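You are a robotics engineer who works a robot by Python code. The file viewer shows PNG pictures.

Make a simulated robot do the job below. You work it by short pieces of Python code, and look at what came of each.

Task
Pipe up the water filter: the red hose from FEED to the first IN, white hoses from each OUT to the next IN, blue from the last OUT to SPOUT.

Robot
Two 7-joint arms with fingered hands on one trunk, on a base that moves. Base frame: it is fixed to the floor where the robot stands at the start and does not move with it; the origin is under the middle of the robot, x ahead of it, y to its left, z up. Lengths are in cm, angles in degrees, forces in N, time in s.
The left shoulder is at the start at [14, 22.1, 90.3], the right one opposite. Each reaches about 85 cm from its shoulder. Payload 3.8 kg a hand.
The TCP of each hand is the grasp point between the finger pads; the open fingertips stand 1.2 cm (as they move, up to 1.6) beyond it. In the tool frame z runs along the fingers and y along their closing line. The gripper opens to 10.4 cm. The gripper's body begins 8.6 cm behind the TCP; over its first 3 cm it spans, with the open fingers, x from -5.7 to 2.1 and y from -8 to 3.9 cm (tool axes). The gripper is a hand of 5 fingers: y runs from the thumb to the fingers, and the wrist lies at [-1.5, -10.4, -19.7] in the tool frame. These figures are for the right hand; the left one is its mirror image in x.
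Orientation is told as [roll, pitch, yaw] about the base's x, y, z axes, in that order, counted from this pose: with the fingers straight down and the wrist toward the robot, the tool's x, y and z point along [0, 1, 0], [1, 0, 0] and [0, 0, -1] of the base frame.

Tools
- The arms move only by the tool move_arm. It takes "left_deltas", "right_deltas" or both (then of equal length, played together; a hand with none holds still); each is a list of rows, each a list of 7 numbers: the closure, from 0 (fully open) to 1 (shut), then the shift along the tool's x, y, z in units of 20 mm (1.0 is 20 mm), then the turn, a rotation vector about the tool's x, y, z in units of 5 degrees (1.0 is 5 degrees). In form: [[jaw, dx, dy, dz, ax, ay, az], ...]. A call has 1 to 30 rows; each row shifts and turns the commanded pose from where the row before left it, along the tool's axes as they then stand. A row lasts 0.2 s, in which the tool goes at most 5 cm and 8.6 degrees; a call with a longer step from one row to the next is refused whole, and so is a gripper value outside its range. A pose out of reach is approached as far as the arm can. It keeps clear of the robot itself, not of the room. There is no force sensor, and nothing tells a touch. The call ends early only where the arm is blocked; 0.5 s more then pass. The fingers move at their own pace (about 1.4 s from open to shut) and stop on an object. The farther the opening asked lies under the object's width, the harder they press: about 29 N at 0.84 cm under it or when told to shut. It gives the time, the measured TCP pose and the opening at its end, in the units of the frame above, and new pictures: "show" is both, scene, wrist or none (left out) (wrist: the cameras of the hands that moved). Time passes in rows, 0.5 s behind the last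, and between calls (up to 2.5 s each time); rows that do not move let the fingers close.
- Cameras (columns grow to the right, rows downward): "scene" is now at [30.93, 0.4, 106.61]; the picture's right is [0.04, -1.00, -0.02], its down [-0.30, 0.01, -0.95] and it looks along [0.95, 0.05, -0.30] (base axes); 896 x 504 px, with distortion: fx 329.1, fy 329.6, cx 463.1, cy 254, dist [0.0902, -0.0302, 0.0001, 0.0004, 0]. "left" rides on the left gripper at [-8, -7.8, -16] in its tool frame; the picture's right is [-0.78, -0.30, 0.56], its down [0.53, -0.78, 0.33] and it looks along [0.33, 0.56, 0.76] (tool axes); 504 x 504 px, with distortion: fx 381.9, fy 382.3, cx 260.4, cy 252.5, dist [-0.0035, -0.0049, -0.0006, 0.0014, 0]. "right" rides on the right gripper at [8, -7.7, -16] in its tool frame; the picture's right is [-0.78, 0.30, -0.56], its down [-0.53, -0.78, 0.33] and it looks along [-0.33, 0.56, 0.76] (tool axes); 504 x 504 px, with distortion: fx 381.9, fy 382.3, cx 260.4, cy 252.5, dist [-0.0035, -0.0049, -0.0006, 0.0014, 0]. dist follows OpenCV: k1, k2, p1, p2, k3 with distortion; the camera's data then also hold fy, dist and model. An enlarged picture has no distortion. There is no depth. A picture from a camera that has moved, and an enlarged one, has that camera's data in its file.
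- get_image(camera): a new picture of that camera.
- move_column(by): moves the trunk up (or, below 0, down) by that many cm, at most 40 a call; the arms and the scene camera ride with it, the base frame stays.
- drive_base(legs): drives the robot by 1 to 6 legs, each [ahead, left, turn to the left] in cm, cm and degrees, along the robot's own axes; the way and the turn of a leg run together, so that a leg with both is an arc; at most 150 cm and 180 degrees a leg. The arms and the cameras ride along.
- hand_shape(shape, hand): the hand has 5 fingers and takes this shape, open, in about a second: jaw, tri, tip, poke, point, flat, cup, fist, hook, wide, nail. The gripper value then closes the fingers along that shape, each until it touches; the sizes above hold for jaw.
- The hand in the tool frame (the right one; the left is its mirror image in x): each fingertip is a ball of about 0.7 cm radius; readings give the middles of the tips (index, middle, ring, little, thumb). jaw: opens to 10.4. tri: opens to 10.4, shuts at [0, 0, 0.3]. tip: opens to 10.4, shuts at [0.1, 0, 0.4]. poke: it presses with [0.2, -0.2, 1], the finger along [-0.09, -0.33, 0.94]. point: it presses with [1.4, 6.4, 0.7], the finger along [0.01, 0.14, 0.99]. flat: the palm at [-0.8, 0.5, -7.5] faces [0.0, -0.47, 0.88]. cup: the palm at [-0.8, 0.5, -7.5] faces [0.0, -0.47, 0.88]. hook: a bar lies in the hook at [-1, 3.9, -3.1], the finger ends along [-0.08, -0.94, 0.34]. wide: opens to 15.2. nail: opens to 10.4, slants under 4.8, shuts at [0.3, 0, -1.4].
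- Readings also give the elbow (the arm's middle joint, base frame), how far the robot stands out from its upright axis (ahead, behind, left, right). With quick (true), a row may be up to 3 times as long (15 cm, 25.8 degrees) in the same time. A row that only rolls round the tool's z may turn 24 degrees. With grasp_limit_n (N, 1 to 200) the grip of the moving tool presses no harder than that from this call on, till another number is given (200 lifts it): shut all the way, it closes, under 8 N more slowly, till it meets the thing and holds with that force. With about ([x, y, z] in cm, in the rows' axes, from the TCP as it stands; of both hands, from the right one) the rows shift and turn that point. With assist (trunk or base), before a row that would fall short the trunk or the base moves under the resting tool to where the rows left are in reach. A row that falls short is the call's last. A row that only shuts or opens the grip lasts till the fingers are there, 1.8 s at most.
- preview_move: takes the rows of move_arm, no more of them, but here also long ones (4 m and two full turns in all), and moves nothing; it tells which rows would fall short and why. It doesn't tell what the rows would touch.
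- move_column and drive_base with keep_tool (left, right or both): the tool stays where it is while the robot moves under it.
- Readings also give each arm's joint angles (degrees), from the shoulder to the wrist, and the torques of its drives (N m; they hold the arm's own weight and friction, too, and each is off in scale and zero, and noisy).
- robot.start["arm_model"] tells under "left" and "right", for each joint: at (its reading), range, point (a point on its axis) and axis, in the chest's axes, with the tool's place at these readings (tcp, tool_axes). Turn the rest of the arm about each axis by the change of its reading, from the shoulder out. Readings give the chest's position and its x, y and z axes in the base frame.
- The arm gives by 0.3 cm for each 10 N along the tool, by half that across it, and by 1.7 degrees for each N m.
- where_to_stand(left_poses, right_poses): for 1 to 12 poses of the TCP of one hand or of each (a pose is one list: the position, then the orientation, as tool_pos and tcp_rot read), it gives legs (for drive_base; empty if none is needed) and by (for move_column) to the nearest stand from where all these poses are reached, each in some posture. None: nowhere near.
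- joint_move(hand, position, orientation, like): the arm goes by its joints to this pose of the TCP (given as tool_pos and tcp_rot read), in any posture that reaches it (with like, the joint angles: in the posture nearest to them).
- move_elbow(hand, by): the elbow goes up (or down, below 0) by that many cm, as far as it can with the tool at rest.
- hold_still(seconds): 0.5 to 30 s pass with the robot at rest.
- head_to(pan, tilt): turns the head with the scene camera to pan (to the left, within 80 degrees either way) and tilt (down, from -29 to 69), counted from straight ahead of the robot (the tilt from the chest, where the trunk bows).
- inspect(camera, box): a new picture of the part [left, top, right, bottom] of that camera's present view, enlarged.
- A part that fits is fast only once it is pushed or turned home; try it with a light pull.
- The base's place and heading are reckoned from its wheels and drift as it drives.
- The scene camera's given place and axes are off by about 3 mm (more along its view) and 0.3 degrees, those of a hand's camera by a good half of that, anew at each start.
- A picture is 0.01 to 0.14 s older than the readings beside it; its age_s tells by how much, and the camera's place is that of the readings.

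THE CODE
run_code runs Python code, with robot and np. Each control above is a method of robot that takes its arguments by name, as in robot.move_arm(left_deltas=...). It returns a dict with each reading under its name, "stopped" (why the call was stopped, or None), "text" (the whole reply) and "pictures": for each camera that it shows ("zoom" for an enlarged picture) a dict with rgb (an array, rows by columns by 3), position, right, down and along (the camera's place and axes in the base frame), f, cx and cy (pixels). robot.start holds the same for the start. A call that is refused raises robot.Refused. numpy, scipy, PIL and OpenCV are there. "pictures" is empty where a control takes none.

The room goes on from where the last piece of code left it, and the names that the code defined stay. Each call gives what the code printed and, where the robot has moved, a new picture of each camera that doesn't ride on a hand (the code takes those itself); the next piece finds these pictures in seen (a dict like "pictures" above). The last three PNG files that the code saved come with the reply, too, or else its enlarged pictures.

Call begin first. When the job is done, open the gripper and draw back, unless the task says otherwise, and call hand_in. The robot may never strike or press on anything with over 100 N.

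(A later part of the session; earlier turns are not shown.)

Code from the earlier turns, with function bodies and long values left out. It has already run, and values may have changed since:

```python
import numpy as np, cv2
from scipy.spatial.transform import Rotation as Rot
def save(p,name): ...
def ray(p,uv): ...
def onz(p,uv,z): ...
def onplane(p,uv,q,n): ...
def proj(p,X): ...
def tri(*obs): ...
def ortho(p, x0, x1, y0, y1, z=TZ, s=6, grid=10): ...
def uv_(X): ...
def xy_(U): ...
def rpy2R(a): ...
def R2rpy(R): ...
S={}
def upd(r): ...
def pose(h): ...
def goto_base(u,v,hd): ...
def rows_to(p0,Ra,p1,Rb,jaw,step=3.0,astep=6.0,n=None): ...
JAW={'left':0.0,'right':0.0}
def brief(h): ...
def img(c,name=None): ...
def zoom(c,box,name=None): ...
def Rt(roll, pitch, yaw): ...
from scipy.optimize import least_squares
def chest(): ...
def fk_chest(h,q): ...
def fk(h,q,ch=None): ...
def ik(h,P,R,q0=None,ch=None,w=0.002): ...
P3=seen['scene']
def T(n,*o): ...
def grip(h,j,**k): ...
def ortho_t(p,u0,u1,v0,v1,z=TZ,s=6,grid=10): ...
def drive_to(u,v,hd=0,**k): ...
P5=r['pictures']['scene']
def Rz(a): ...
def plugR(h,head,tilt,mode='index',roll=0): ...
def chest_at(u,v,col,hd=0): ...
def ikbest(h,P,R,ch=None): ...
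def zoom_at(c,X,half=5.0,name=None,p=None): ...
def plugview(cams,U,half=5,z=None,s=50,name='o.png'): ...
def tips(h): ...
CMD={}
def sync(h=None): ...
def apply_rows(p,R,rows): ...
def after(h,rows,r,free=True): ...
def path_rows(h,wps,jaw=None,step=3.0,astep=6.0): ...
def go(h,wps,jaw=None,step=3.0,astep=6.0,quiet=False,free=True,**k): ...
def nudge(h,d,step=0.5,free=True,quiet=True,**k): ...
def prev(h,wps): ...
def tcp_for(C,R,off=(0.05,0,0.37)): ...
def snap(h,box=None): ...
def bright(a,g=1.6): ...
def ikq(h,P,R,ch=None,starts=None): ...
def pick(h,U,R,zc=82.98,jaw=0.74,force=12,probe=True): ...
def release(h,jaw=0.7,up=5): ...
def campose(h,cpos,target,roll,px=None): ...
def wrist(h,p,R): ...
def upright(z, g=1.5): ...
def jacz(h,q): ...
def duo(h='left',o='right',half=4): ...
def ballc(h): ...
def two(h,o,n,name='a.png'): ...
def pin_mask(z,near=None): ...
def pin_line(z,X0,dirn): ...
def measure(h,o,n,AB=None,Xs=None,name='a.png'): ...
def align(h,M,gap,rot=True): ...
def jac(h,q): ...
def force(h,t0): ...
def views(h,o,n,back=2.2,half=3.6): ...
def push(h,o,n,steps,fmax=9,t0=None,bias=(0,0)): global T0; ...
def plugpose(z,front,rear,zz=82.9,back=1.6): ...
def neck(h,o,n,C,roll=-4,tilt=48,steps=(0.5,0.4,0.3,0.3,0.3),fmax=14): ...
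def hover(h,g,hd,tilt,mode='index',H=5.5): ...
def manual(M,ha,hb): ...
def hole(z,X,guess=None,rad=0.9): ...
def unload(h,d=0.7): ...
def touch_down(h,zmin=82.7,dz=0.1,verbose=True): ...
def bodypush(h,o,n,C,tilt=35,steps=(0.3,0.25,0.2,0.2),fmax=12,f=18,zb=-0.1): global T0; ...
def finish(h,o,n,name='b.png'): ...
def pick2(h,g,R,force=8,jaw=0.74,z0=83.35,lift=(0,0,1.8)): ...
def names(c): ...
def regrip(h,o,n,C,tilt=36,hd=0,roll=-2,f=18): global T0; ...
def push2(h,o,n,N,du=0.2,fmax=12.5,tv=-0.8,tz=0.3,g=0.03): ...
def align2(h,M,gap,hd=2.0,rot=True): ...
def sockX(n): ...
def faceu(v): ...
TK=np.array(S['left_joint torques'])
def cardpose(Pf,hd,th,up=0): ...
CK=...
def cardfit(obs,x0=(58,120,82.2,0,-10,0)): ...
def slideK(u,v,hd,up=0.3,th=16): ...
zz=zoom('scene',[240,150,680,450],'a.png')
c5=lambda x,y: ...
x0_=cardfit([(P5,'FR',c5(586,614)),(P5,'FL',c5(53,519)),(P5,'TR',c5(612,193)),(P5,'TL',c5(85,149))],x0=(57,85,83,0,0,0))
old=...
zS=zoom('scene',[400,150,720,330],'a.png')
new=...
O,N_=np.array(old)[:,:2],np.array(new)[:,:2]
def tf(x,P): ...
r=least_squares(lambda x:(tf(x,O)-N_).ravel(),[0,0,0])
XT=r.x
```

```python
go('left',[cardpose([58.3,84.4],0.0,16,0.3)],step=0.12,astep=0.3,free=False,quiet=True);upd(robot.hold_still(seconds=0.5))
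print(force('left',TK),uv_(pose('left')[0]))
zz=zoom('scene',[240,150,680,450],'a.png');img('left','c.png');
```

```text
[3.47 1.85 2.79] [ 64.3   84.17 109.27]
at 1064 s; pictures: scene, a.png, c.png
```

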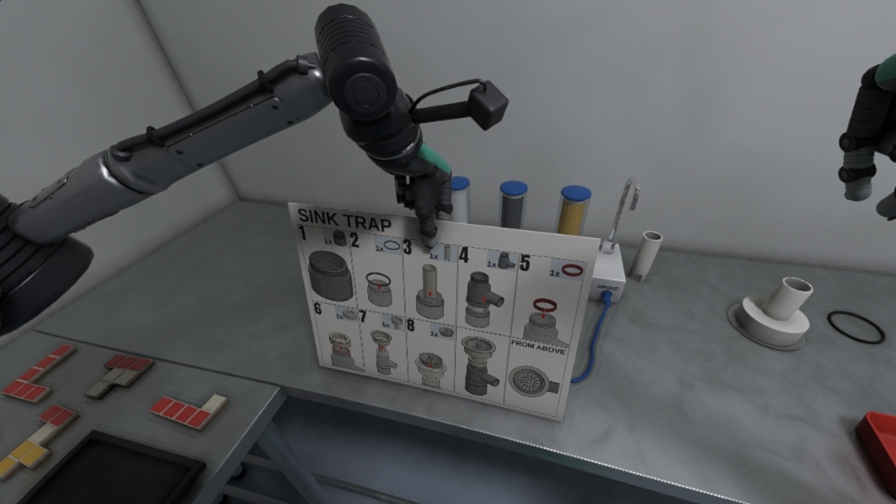

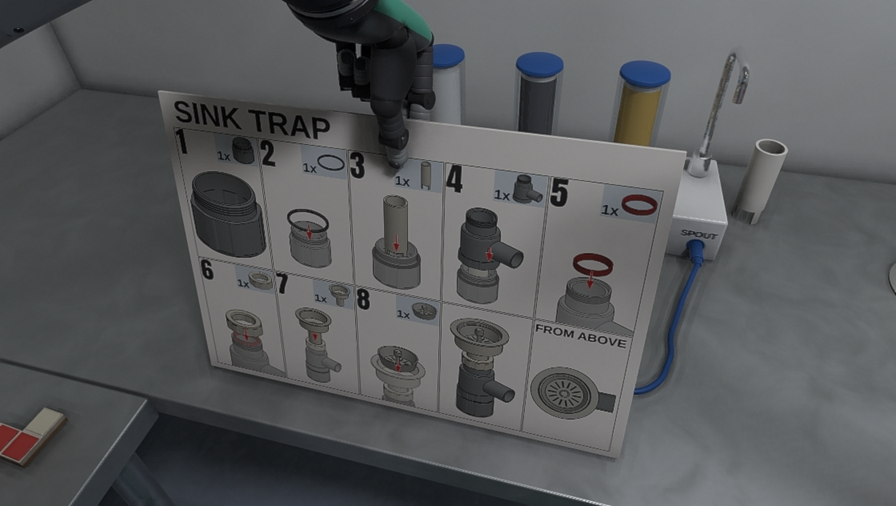

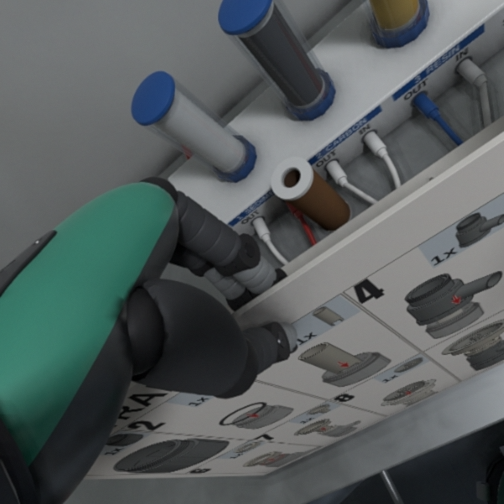

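```python
x_=cardfit([(zz,'FR',(619,458)),(zz,'FL',(212,365)),(zz,'TR',(686,151)),(zz,'TL',(159,90))],x0=(57,85,83,0,-15,0))
```

```text
front-mid [58.19 84.46 82.24] roll,pitch,yaw [ -0.3 -15.3   0.9] res 0.27
FR [58.5  63.36 82.33]; FL [ 57.88 105.56  82.14]; BR [76.58 63.65 87.48]; BL [ 75.96 105.85  87.3 ]; TR [ 65.5   63.6  111.72]; TL [ 64.87 105.79 111.53];
at 1064 s; pictures: none, as the robot has not moved
```

```python
pc=uv_(CMD['left'][0]);Rc=CMD['left'][1];piv=np.array([58.1,82.2]);print(pc)
def arc(d,low=0.0):
    a=np.radians(d);r=np.array([pc[0],pc[2]])-piv
    q=np.array([r[0]*np.cos(a)+r[1]*np.sin(a),-r[0]*np.sin(a)+r[1]*np.cos(a)])+piv
    return xy_([q[0],pc[1],q[1]-low]),Rt(0,8+d,0.5)
w=[arc(2,0.08),arc(4,0.12),arc(6,0.12),arc(7.5,0.12)];t=prev('left',w);print(t)
go('left',w,step=0.25,astep=0.6,free=False);print(force('left',TK))
zz=zoom('scene',[240,150,680,450],'a.png');img('left','c.png');
```

```text
[ 64.33  84.4  108.99]
every row is in reach
left uvz [ 67.79  84.19 108.12] rpy [0.0, 15.3, -18.7] w 0.0 elbow [ 43.33 109.58 118.89] q [88.8, 47.3, -65.9, 104.6, 72.5, -97.1, 52.2] t 1067.6
[2.09 1.53 3.56]
at 1068 s; pictures: scene, a.png, c.png
```

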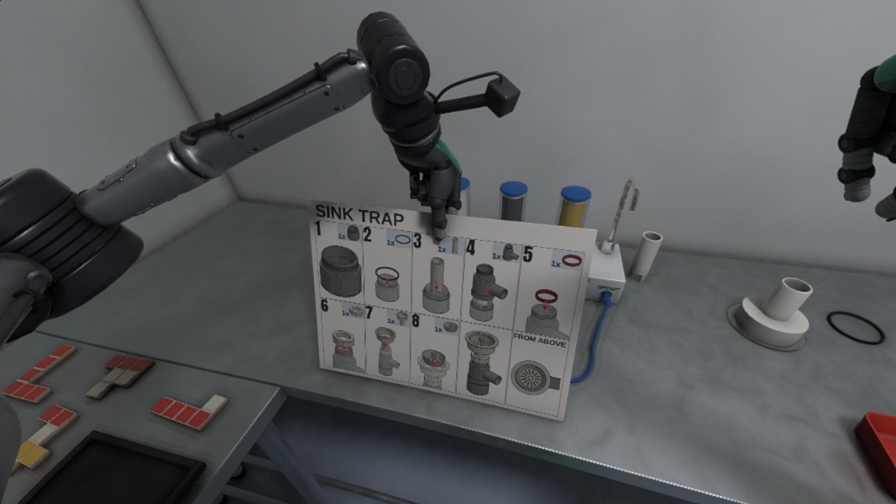

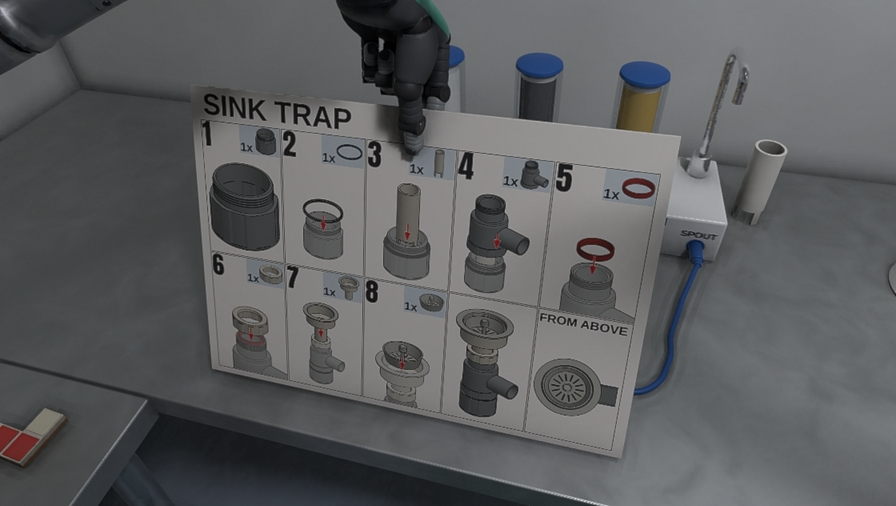

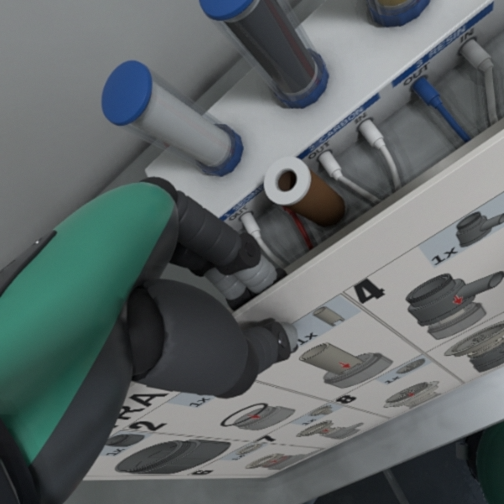

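```python
x_=cardfit([(zz,'FR',(619,458)),(zz,'FL',(212,368)),(zz,'TR',(680,136)),(zz,'TL',(190,86))],x0=(57,85,83,0,-15,0))
PO,RO=campose('right',xy_([66,28,98]),xy_([73,66,84]),-120,(150,220))
w=[(xy_([68,46,114]),plugR('right',-70,10,'little')),(xy_([71,46,109]),RO),(PO,RO)];t=prev('right',w);print(uv_(PO),uv_(wrist('right',PO,RO)),t)
if t.startswith('every'):
    go('right',w,jaw=0.9,astep=8)
    r_=zoom_at('right',xy_([71,64,85]),17);save(upright(r_,1.4),'a.png');r2=zoom_at('right',xy_([74,64,84]),8);save(upright(r2,1.4),'b.png')
```

```text
front-mid [58.16 84.32 82.09] roll,pitch,yaw [-0.2 -7.8  1.5] res 0.88
FR [58.7  63.23 82.16]; FL [ 57.63 105.42  82.02]; BR [77.29 63.71 84.9 ]; BL [ 76.22 105.89  84.76]; TR [ 69.47  63.59 110.37]; TL [ 68.41 105.78 110.24]; 
[71.51 46.68 98.19] [ 66.91  27.41 108.49] every row is in reach
right uvz [71.6  46.61 98.36] rpy [-68.2, 9.1, 120.9] w 0.71 elbow [ 34.38  25.36 102.82] q [34.2, 45.8, -15.9, 84.3, 114.3, -85.4, -157.5] t 1073.1
at 1073 s; pictures: scene, a.png, b.png
```

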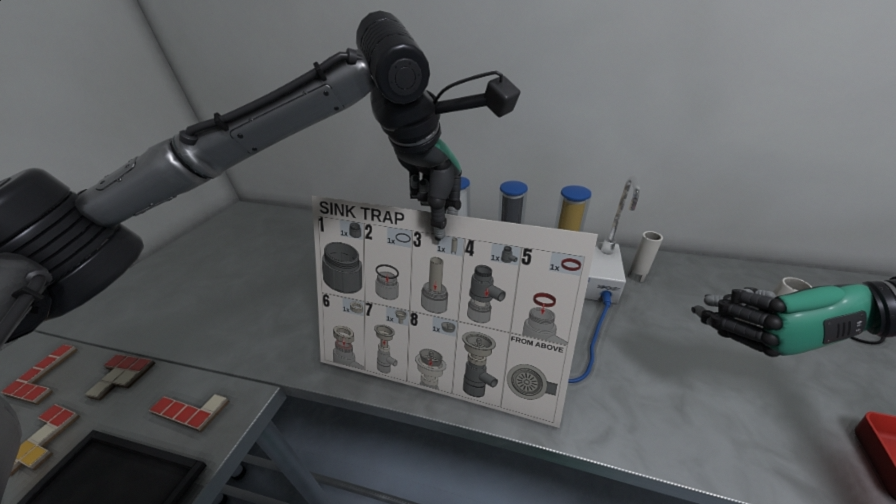

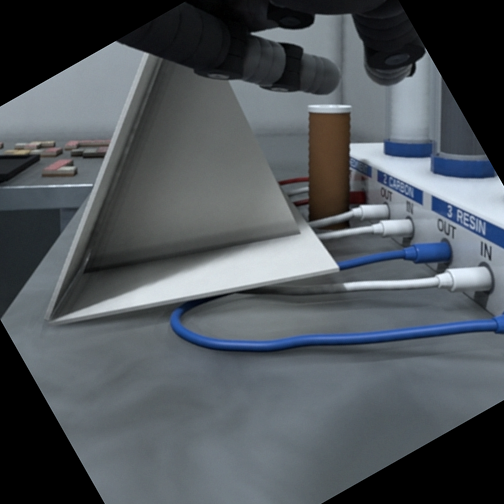

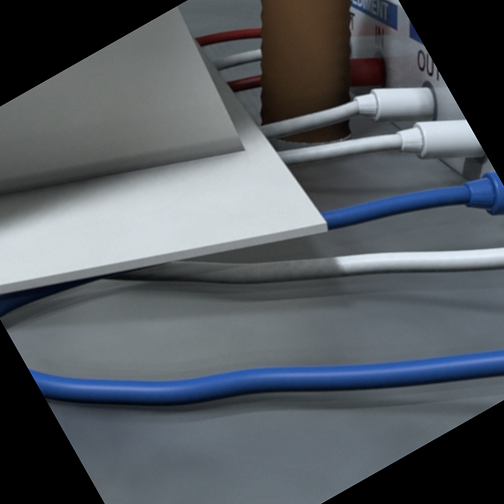

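```python
go('left',[(arc(9.0,0.25)[0],Rt(0,17,1.5))],step=0.2,astep=0.5,free=False);print(force('left',TK))
zz=zoom('scene',[240,150,680,450],'a.png');r_=zoom_at('right',xy_([71,64,85]),17);save(upright(r_,1.4),'b.png');img('left','c.png');
```

```text
left uvz [ 68.49  84.3  107.77] rpy [-0.3, 16.8, -17.5] w 0.0 elbow [ 43.72 109.32 118.56] q [88.8, 45.9, -66.2, 101.7, 72.9, -97.6, 52.1] t 1074.2
[1.76 1.58 3.37]
at 1074 s; pictures: scene, a.png, b.png, c.png
```

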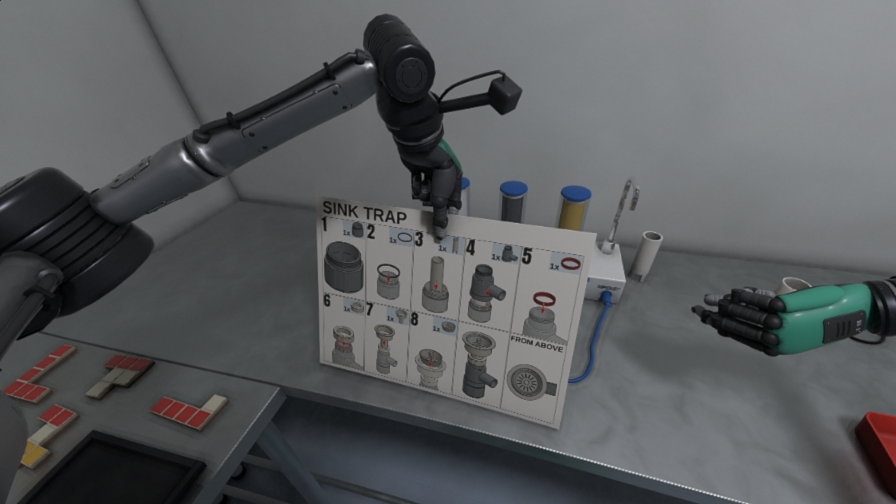

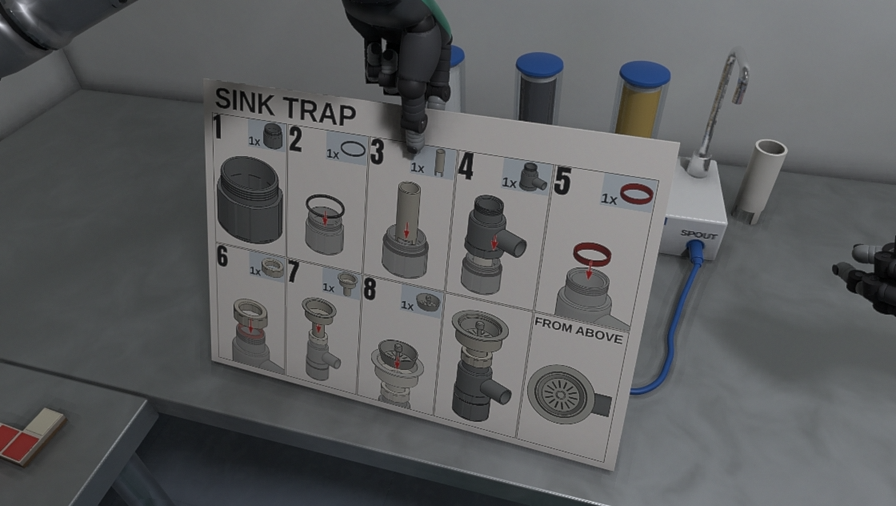

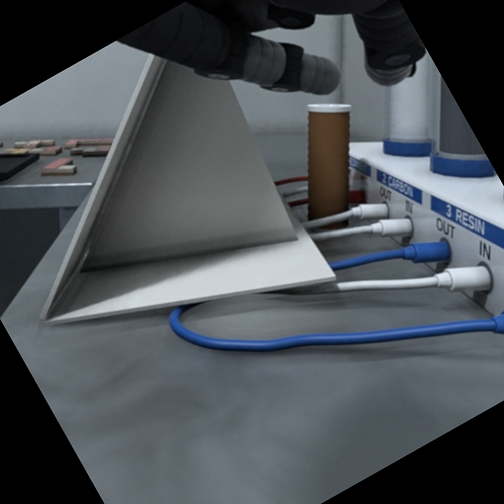

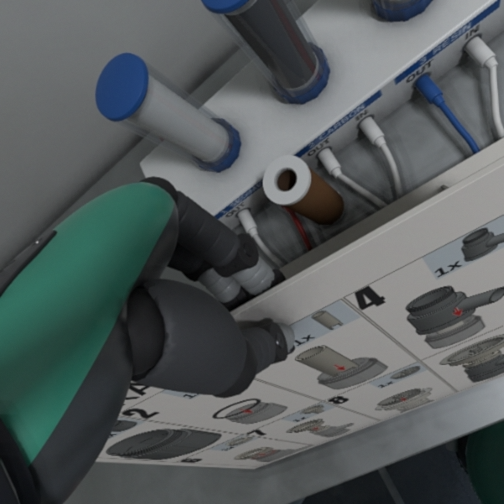

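```python
x_=cardfit([(zz,'FR',(614,470)),(zz,'FL',(212,360)),(zz,'TR',(679,142)),(zz,'TL',(203,78))],x0=(57,85,83,0,-15,0))
upd(robot.move_arm(left_deltas=[[j,0,0,0,0,0,0] for j in (0.95,0.9,0.85,0.8,0.7,0.55)]));JAW['left']=0.55
upd(robot.hold_still(seconds=1.5));print(S['left_width'],S['left_fingertips'])
zz=zoom('scene',[240,150,680,450],'a.png');r_=zoom_at('right',xy_([71,64,85]),17);save(upright(r_,1.4),'b.png');img('left','c.png');
```

```text
front-mid [57.89 84.85 82.19] roll,pitch,yaw [-0.2 -5.7 -1.5] res 0.36
FR [57.34 63.75 82.27]; FL [ 58.43 105.94  82.11]; BR [76.02 63.28 84.35]; BL [ 77.11 105.46  84.18]; TR [ 69.13  63.56 110.09]; TL [ 70.22 105.74 109.92]; 
4.41 [[-0.75, 3.11, 0.36], [0.92, 3.02, 0.41], [2.55, -0.72, -5.5], [3.61, -0.77, -6.22], [-0.02, -3.15, 0.28]]
at 1079 s; pictures: scene, a.png, b.png, c.png
```

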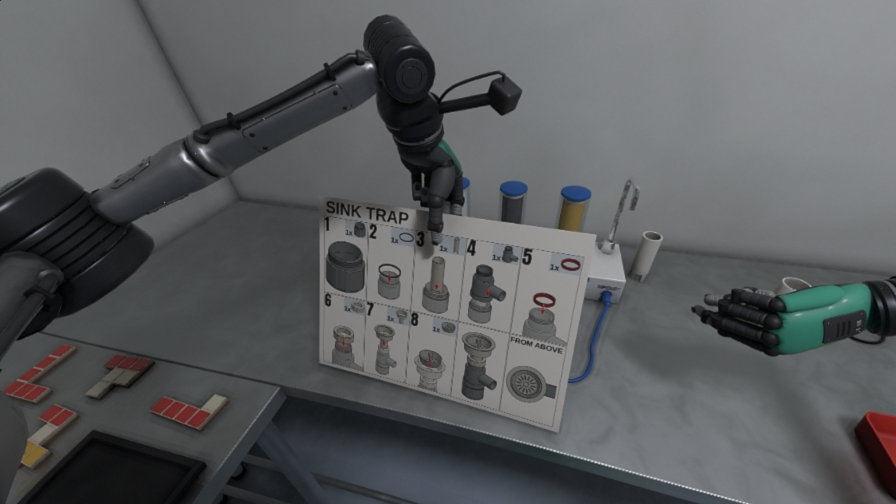

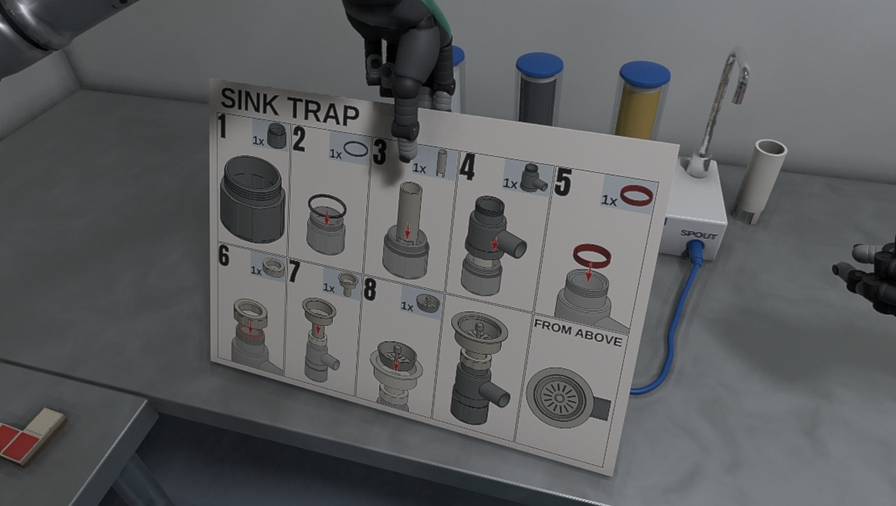

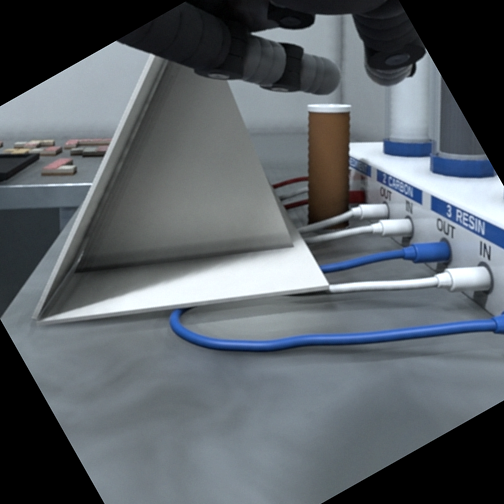

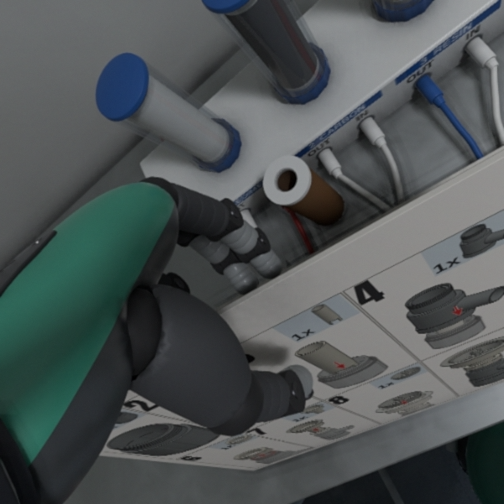

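```python
p,R=CMD['left'];sync('left');p,R=CMD['left']
go('left',[(p-3*R[:,2]+xy_([0.4,0,0]),R),(p-8*R[:,2]+xy_([1,0,0]),R)],step=1.0)
z_a=zoom('scene',[240,150,680,450]);r_a=zoom_at('right',xy_([71,64,85]),17)
upd(robot.hold_still(seconds=15))
zz=zoom('scene',[240,150,680,450],'a.png');r_=zoom_at('right',xy_([71,64,85]),17);save(np.hstack([upright(r_a,1.4),upright(r_,1.4)]),'b.png')
save(np.clip(np.abs(zz['rgb'].astype(int)-z_a['rgb'])*4,0,255).astype(np.uint8),'c.png')
```

```text
left uvz [ 71.85  84.37 115.35] rpy [-0.3, 16.8, -17.5] w 4.41 elbow [ 46.42 105.81 122.03] q [97.1, 37.7, -63.6, 86.6, 74.3, -103.8, 44.9] t 1081.5
at 1097 s; pictures: scene, a.png, b.png, c.png
```

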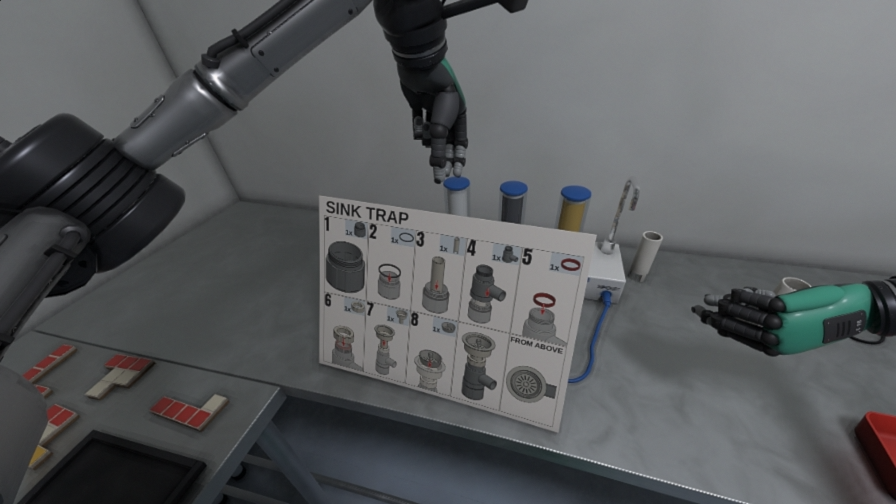

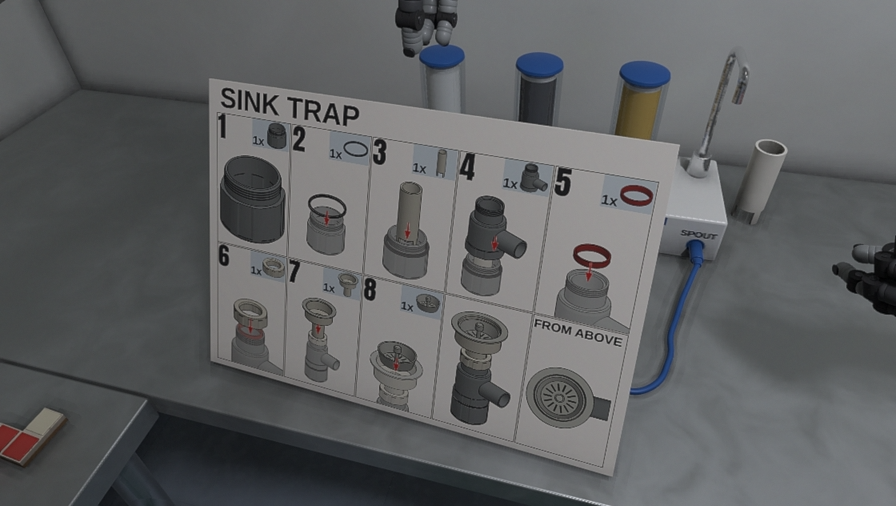

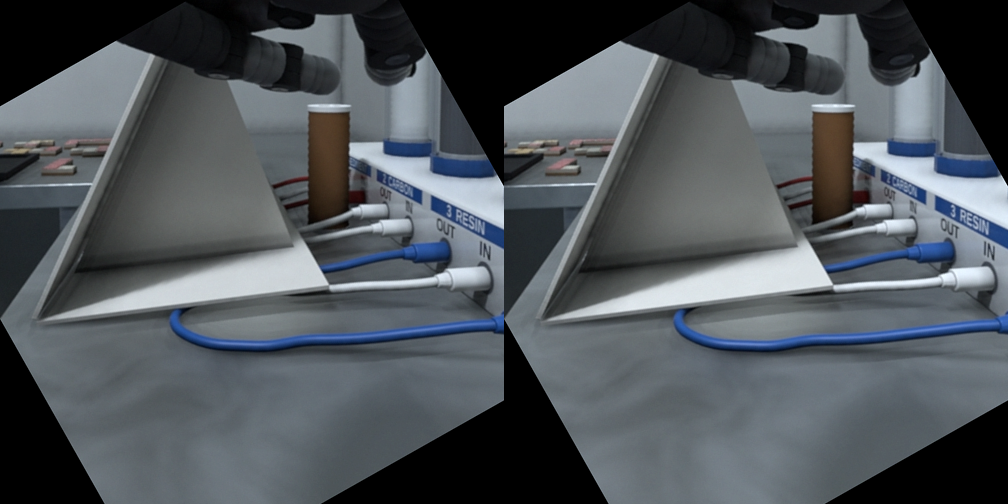

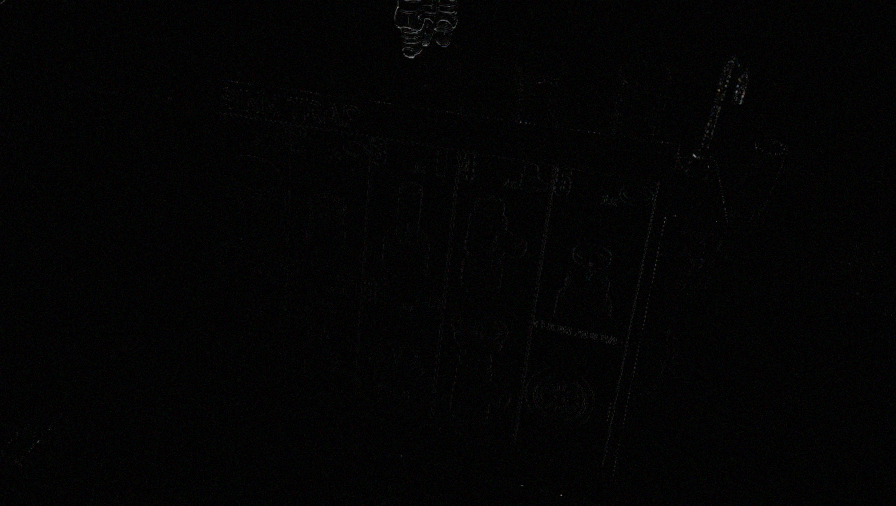

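```python
x_=cardfit([(zz,'FR',(612,476)),(zz,'FL',(211,360)),(zz,'TR',(679,144)),(zz,'TL',(209,78))],x0=(57,85,83,0,-5,0))
def Wc(x,p): return np.array(x[:3])+Rot.from_euler('xyz',x[3:],degrees=True).apply(p)
for k,p in list(CK.items())+[('centre',(8.2,0,8)),('face mid',(7.25,0,13.25))]:
    a=Wc(x0_,p);a[:2]=tf(XT,a[:2]);b=Wc(x_,p);print(k,np.round(b-a,1),round(np.linalg.norm(b-a),1))
```

```text
front-mid [57.58 84.95 82.22] roll,pitch,yaw [-0.3 -4.2 -2.2] res 0.06
FR [56.76 63.87 82.32]; FL [ 58.4  106.04  82.13]; BR [75.48 63.15 83.9 ]; BL [ 77.12 105.32  83.71]; TR [ 69.27  63.51 109.81]; TL [ 70.91 105.67 109.62]; 
FR [-1.9  0.6  0.3] 2.0
FL [ 0.5  0.6 -0. ] 0.8
BR [-1.9 -0.4  2. ] 2.8
BL [ 0.4 -0.5  1.7] 1.8
TR [-4.3  0.   1.5] 4.6
TL [-2.   0.   1.2] 2.3
centre [-1.4  0.2  0.8] 1.7
face mid [-1.9  0.3  0.7] 2.1
at 1097 s; pictures: none, as the robot has not moved
```

```python
RV=Rt(0,17,1.5);ims=[]
SV={'SPOUT':55.9,'IN3':62.0,'OUT3':67.8,'IN2':73.8,'OUT2':79.6,'IN1':85.6,'OUT1':91.4,'FEED':97.0}
out={}
for names_,v in ((('OUT1','FEED','IN1'),99),(('OUT2','IN2'),84),(('OUT3','IN3','SPOUT'),71)):
    w=[(xy_([79,v,115]),RV)];t=prev('left',w)
    if not t.startswith('every'): print(v,t);continue
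    go('left',w,step=2.5,quiet=True)
    for n in names_:
        z_=zoom_at('left',xy_([85.0,SV[n],84.2]),2.3);im=bright(z_['rgb'],1.3).copy();cv2.putText(im,n,(10,30),0,1,(255,255,0),2);out[n]=cv2.resize(im,(400,400),interpolation=cv2.INTER_AREA)
    if v==84: img('left','b.png')
ims=[out.get(n,np.zeros((400,400,3),np.uint8)) for n in list(SV)[::-1]]
save(np.vstack([np.hstack(ims[:4]),np.hstack(ims[4:])]),'a.png')
```

```text
at 1102 s; pictures: scene, b.png, a.png
```

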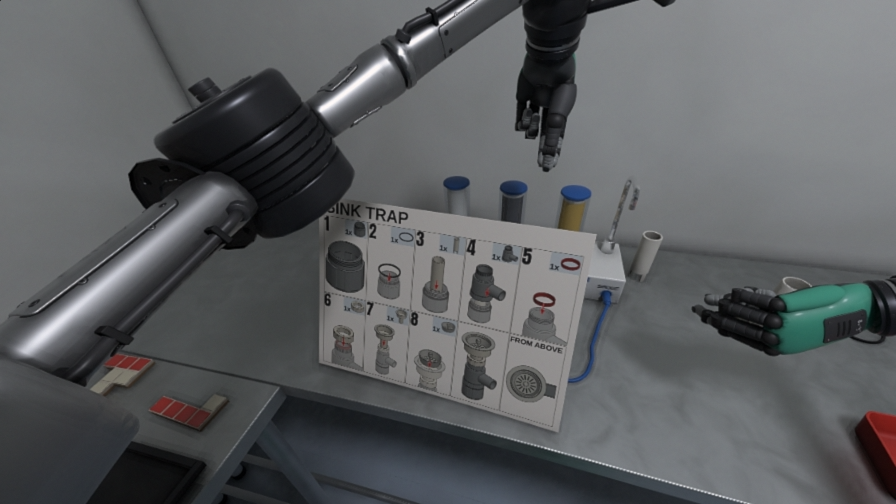

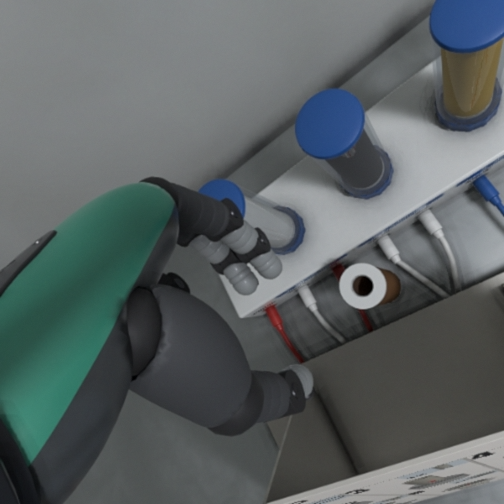

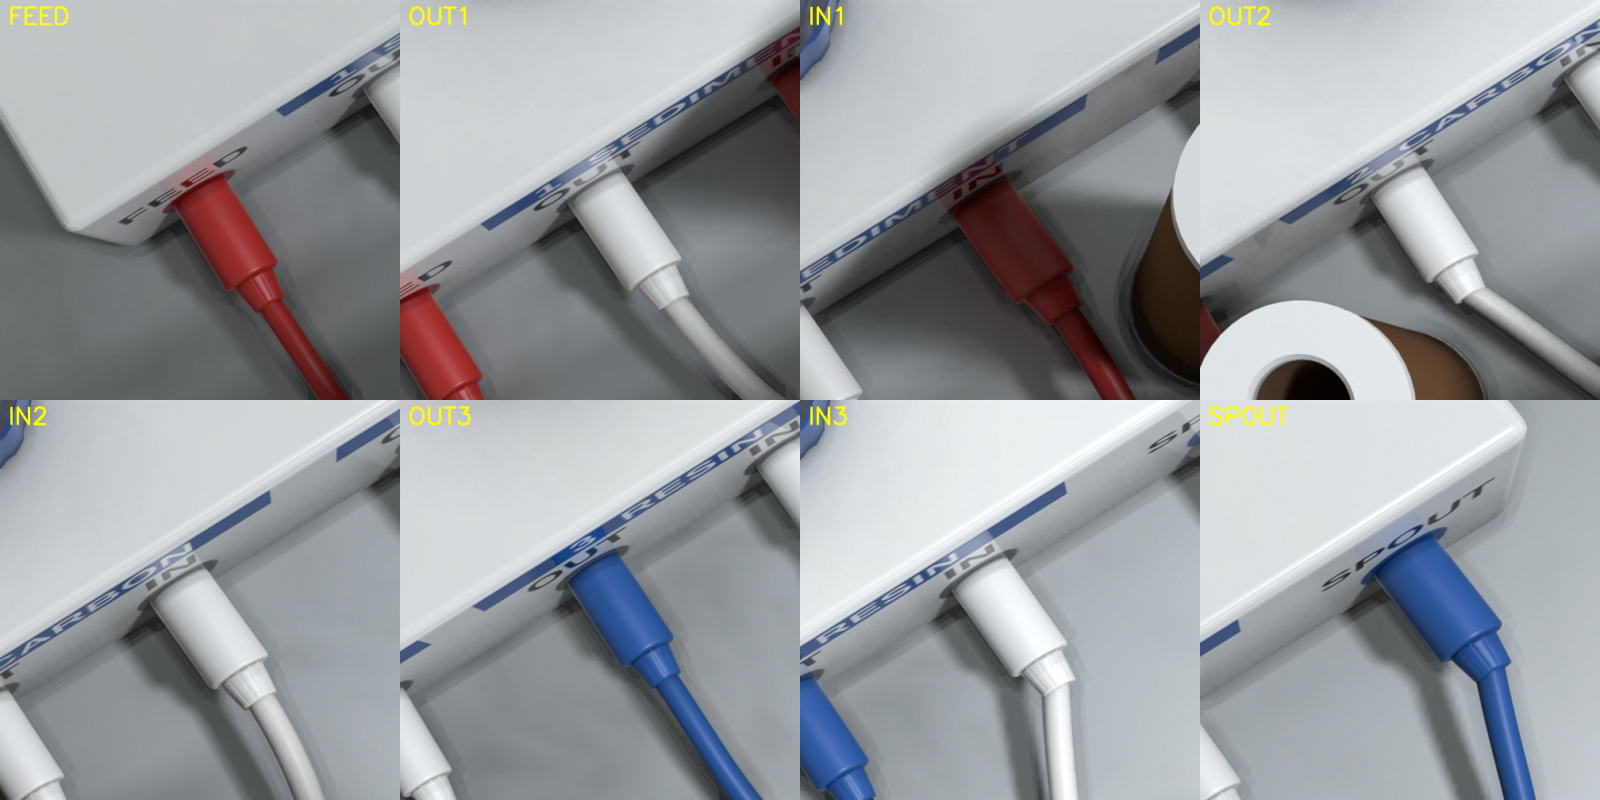

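```python
w=[(xy_([74,78,121]),RV),(xy_([58,86,122]),Rt(0,0,10))];print(prev('left',w))
go('left',w,jaw=0.0,step=3)
p,R=CMD['right']
w=[(xy_([70,45,110]),R),(xy_([60,42,118]),plugR('right',-70,10,'little'))];print(prev('right',w))
go('right',w,astep=8);grip('right',0.0)
drive_to(11,58);sync()
upd(robot.head_to(pan=-12,tilt=30))
sF=img('scene')
a=ortho_t(sF,50,110,-25,62,z=82.3,s=10,grid=5);b=ortho_t(P3,50,110,-25,62,z=82.3,s=10,grid=5)
save(bright(np.vstack([a,b]),1.3),'a.png');print(S['left_width'],S['right_width'])
```

```text
every row is in reach
left uvz [ 58.03  85.95 121.94] rpy [0.2, 0.0, -8.9] w 9.75 elbow [ 37.82 113.25 126.82] q [113.7, 58.0, -66.8, 125.0, 83.9, -107.2, 71.8] t 1104.6
every row is in reach
right uvz [ 60.05  42.2  118.17] rpy [-10.2, -0.1, 0.8] w 0.71 elbow [ 25.25  19.05 132.01] q [2.3, 112.0, 30.6, 126.2, 99.3, -67.6, 25.6] t 1109.6
base [11.1  58.23] 0.5 [48.4, 34.9, 52.5, 56.4]
9.75 9.75
at 1119 s; pictures: scene, a.png
```

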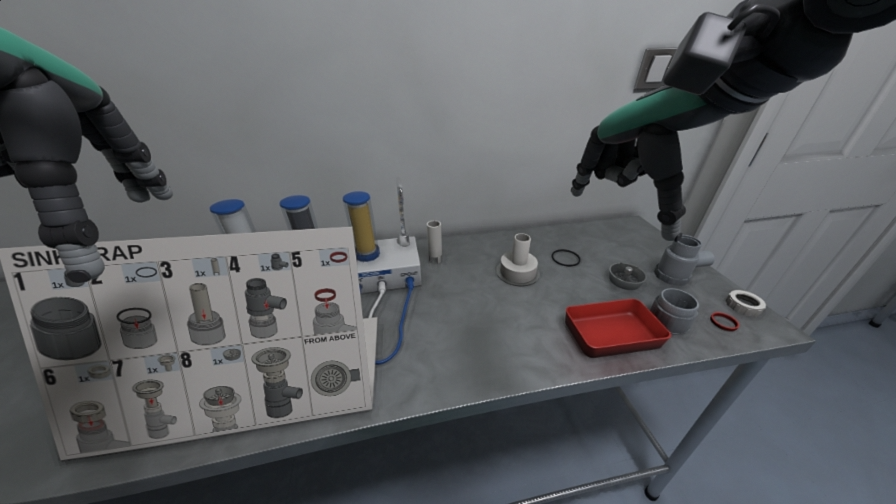

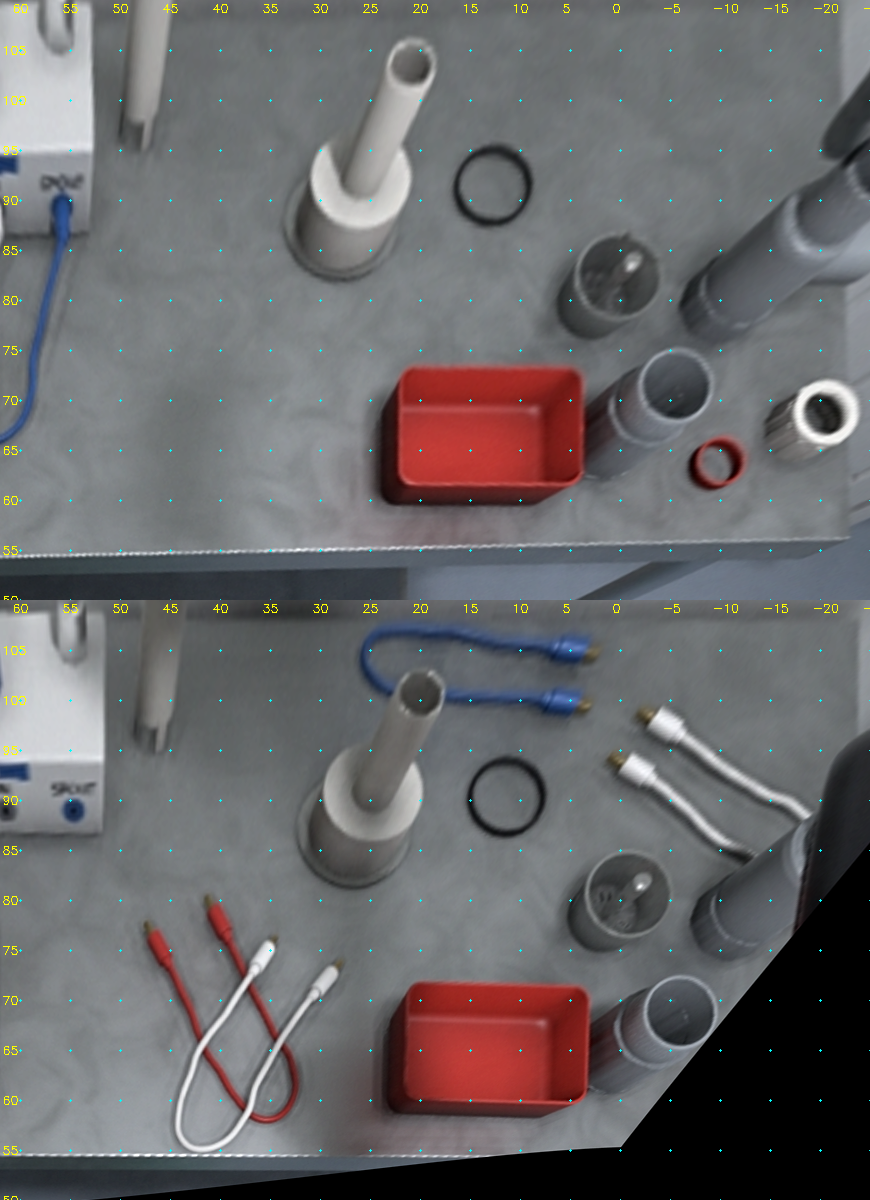

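Request:
hand_in()

```text
Handed in.
```

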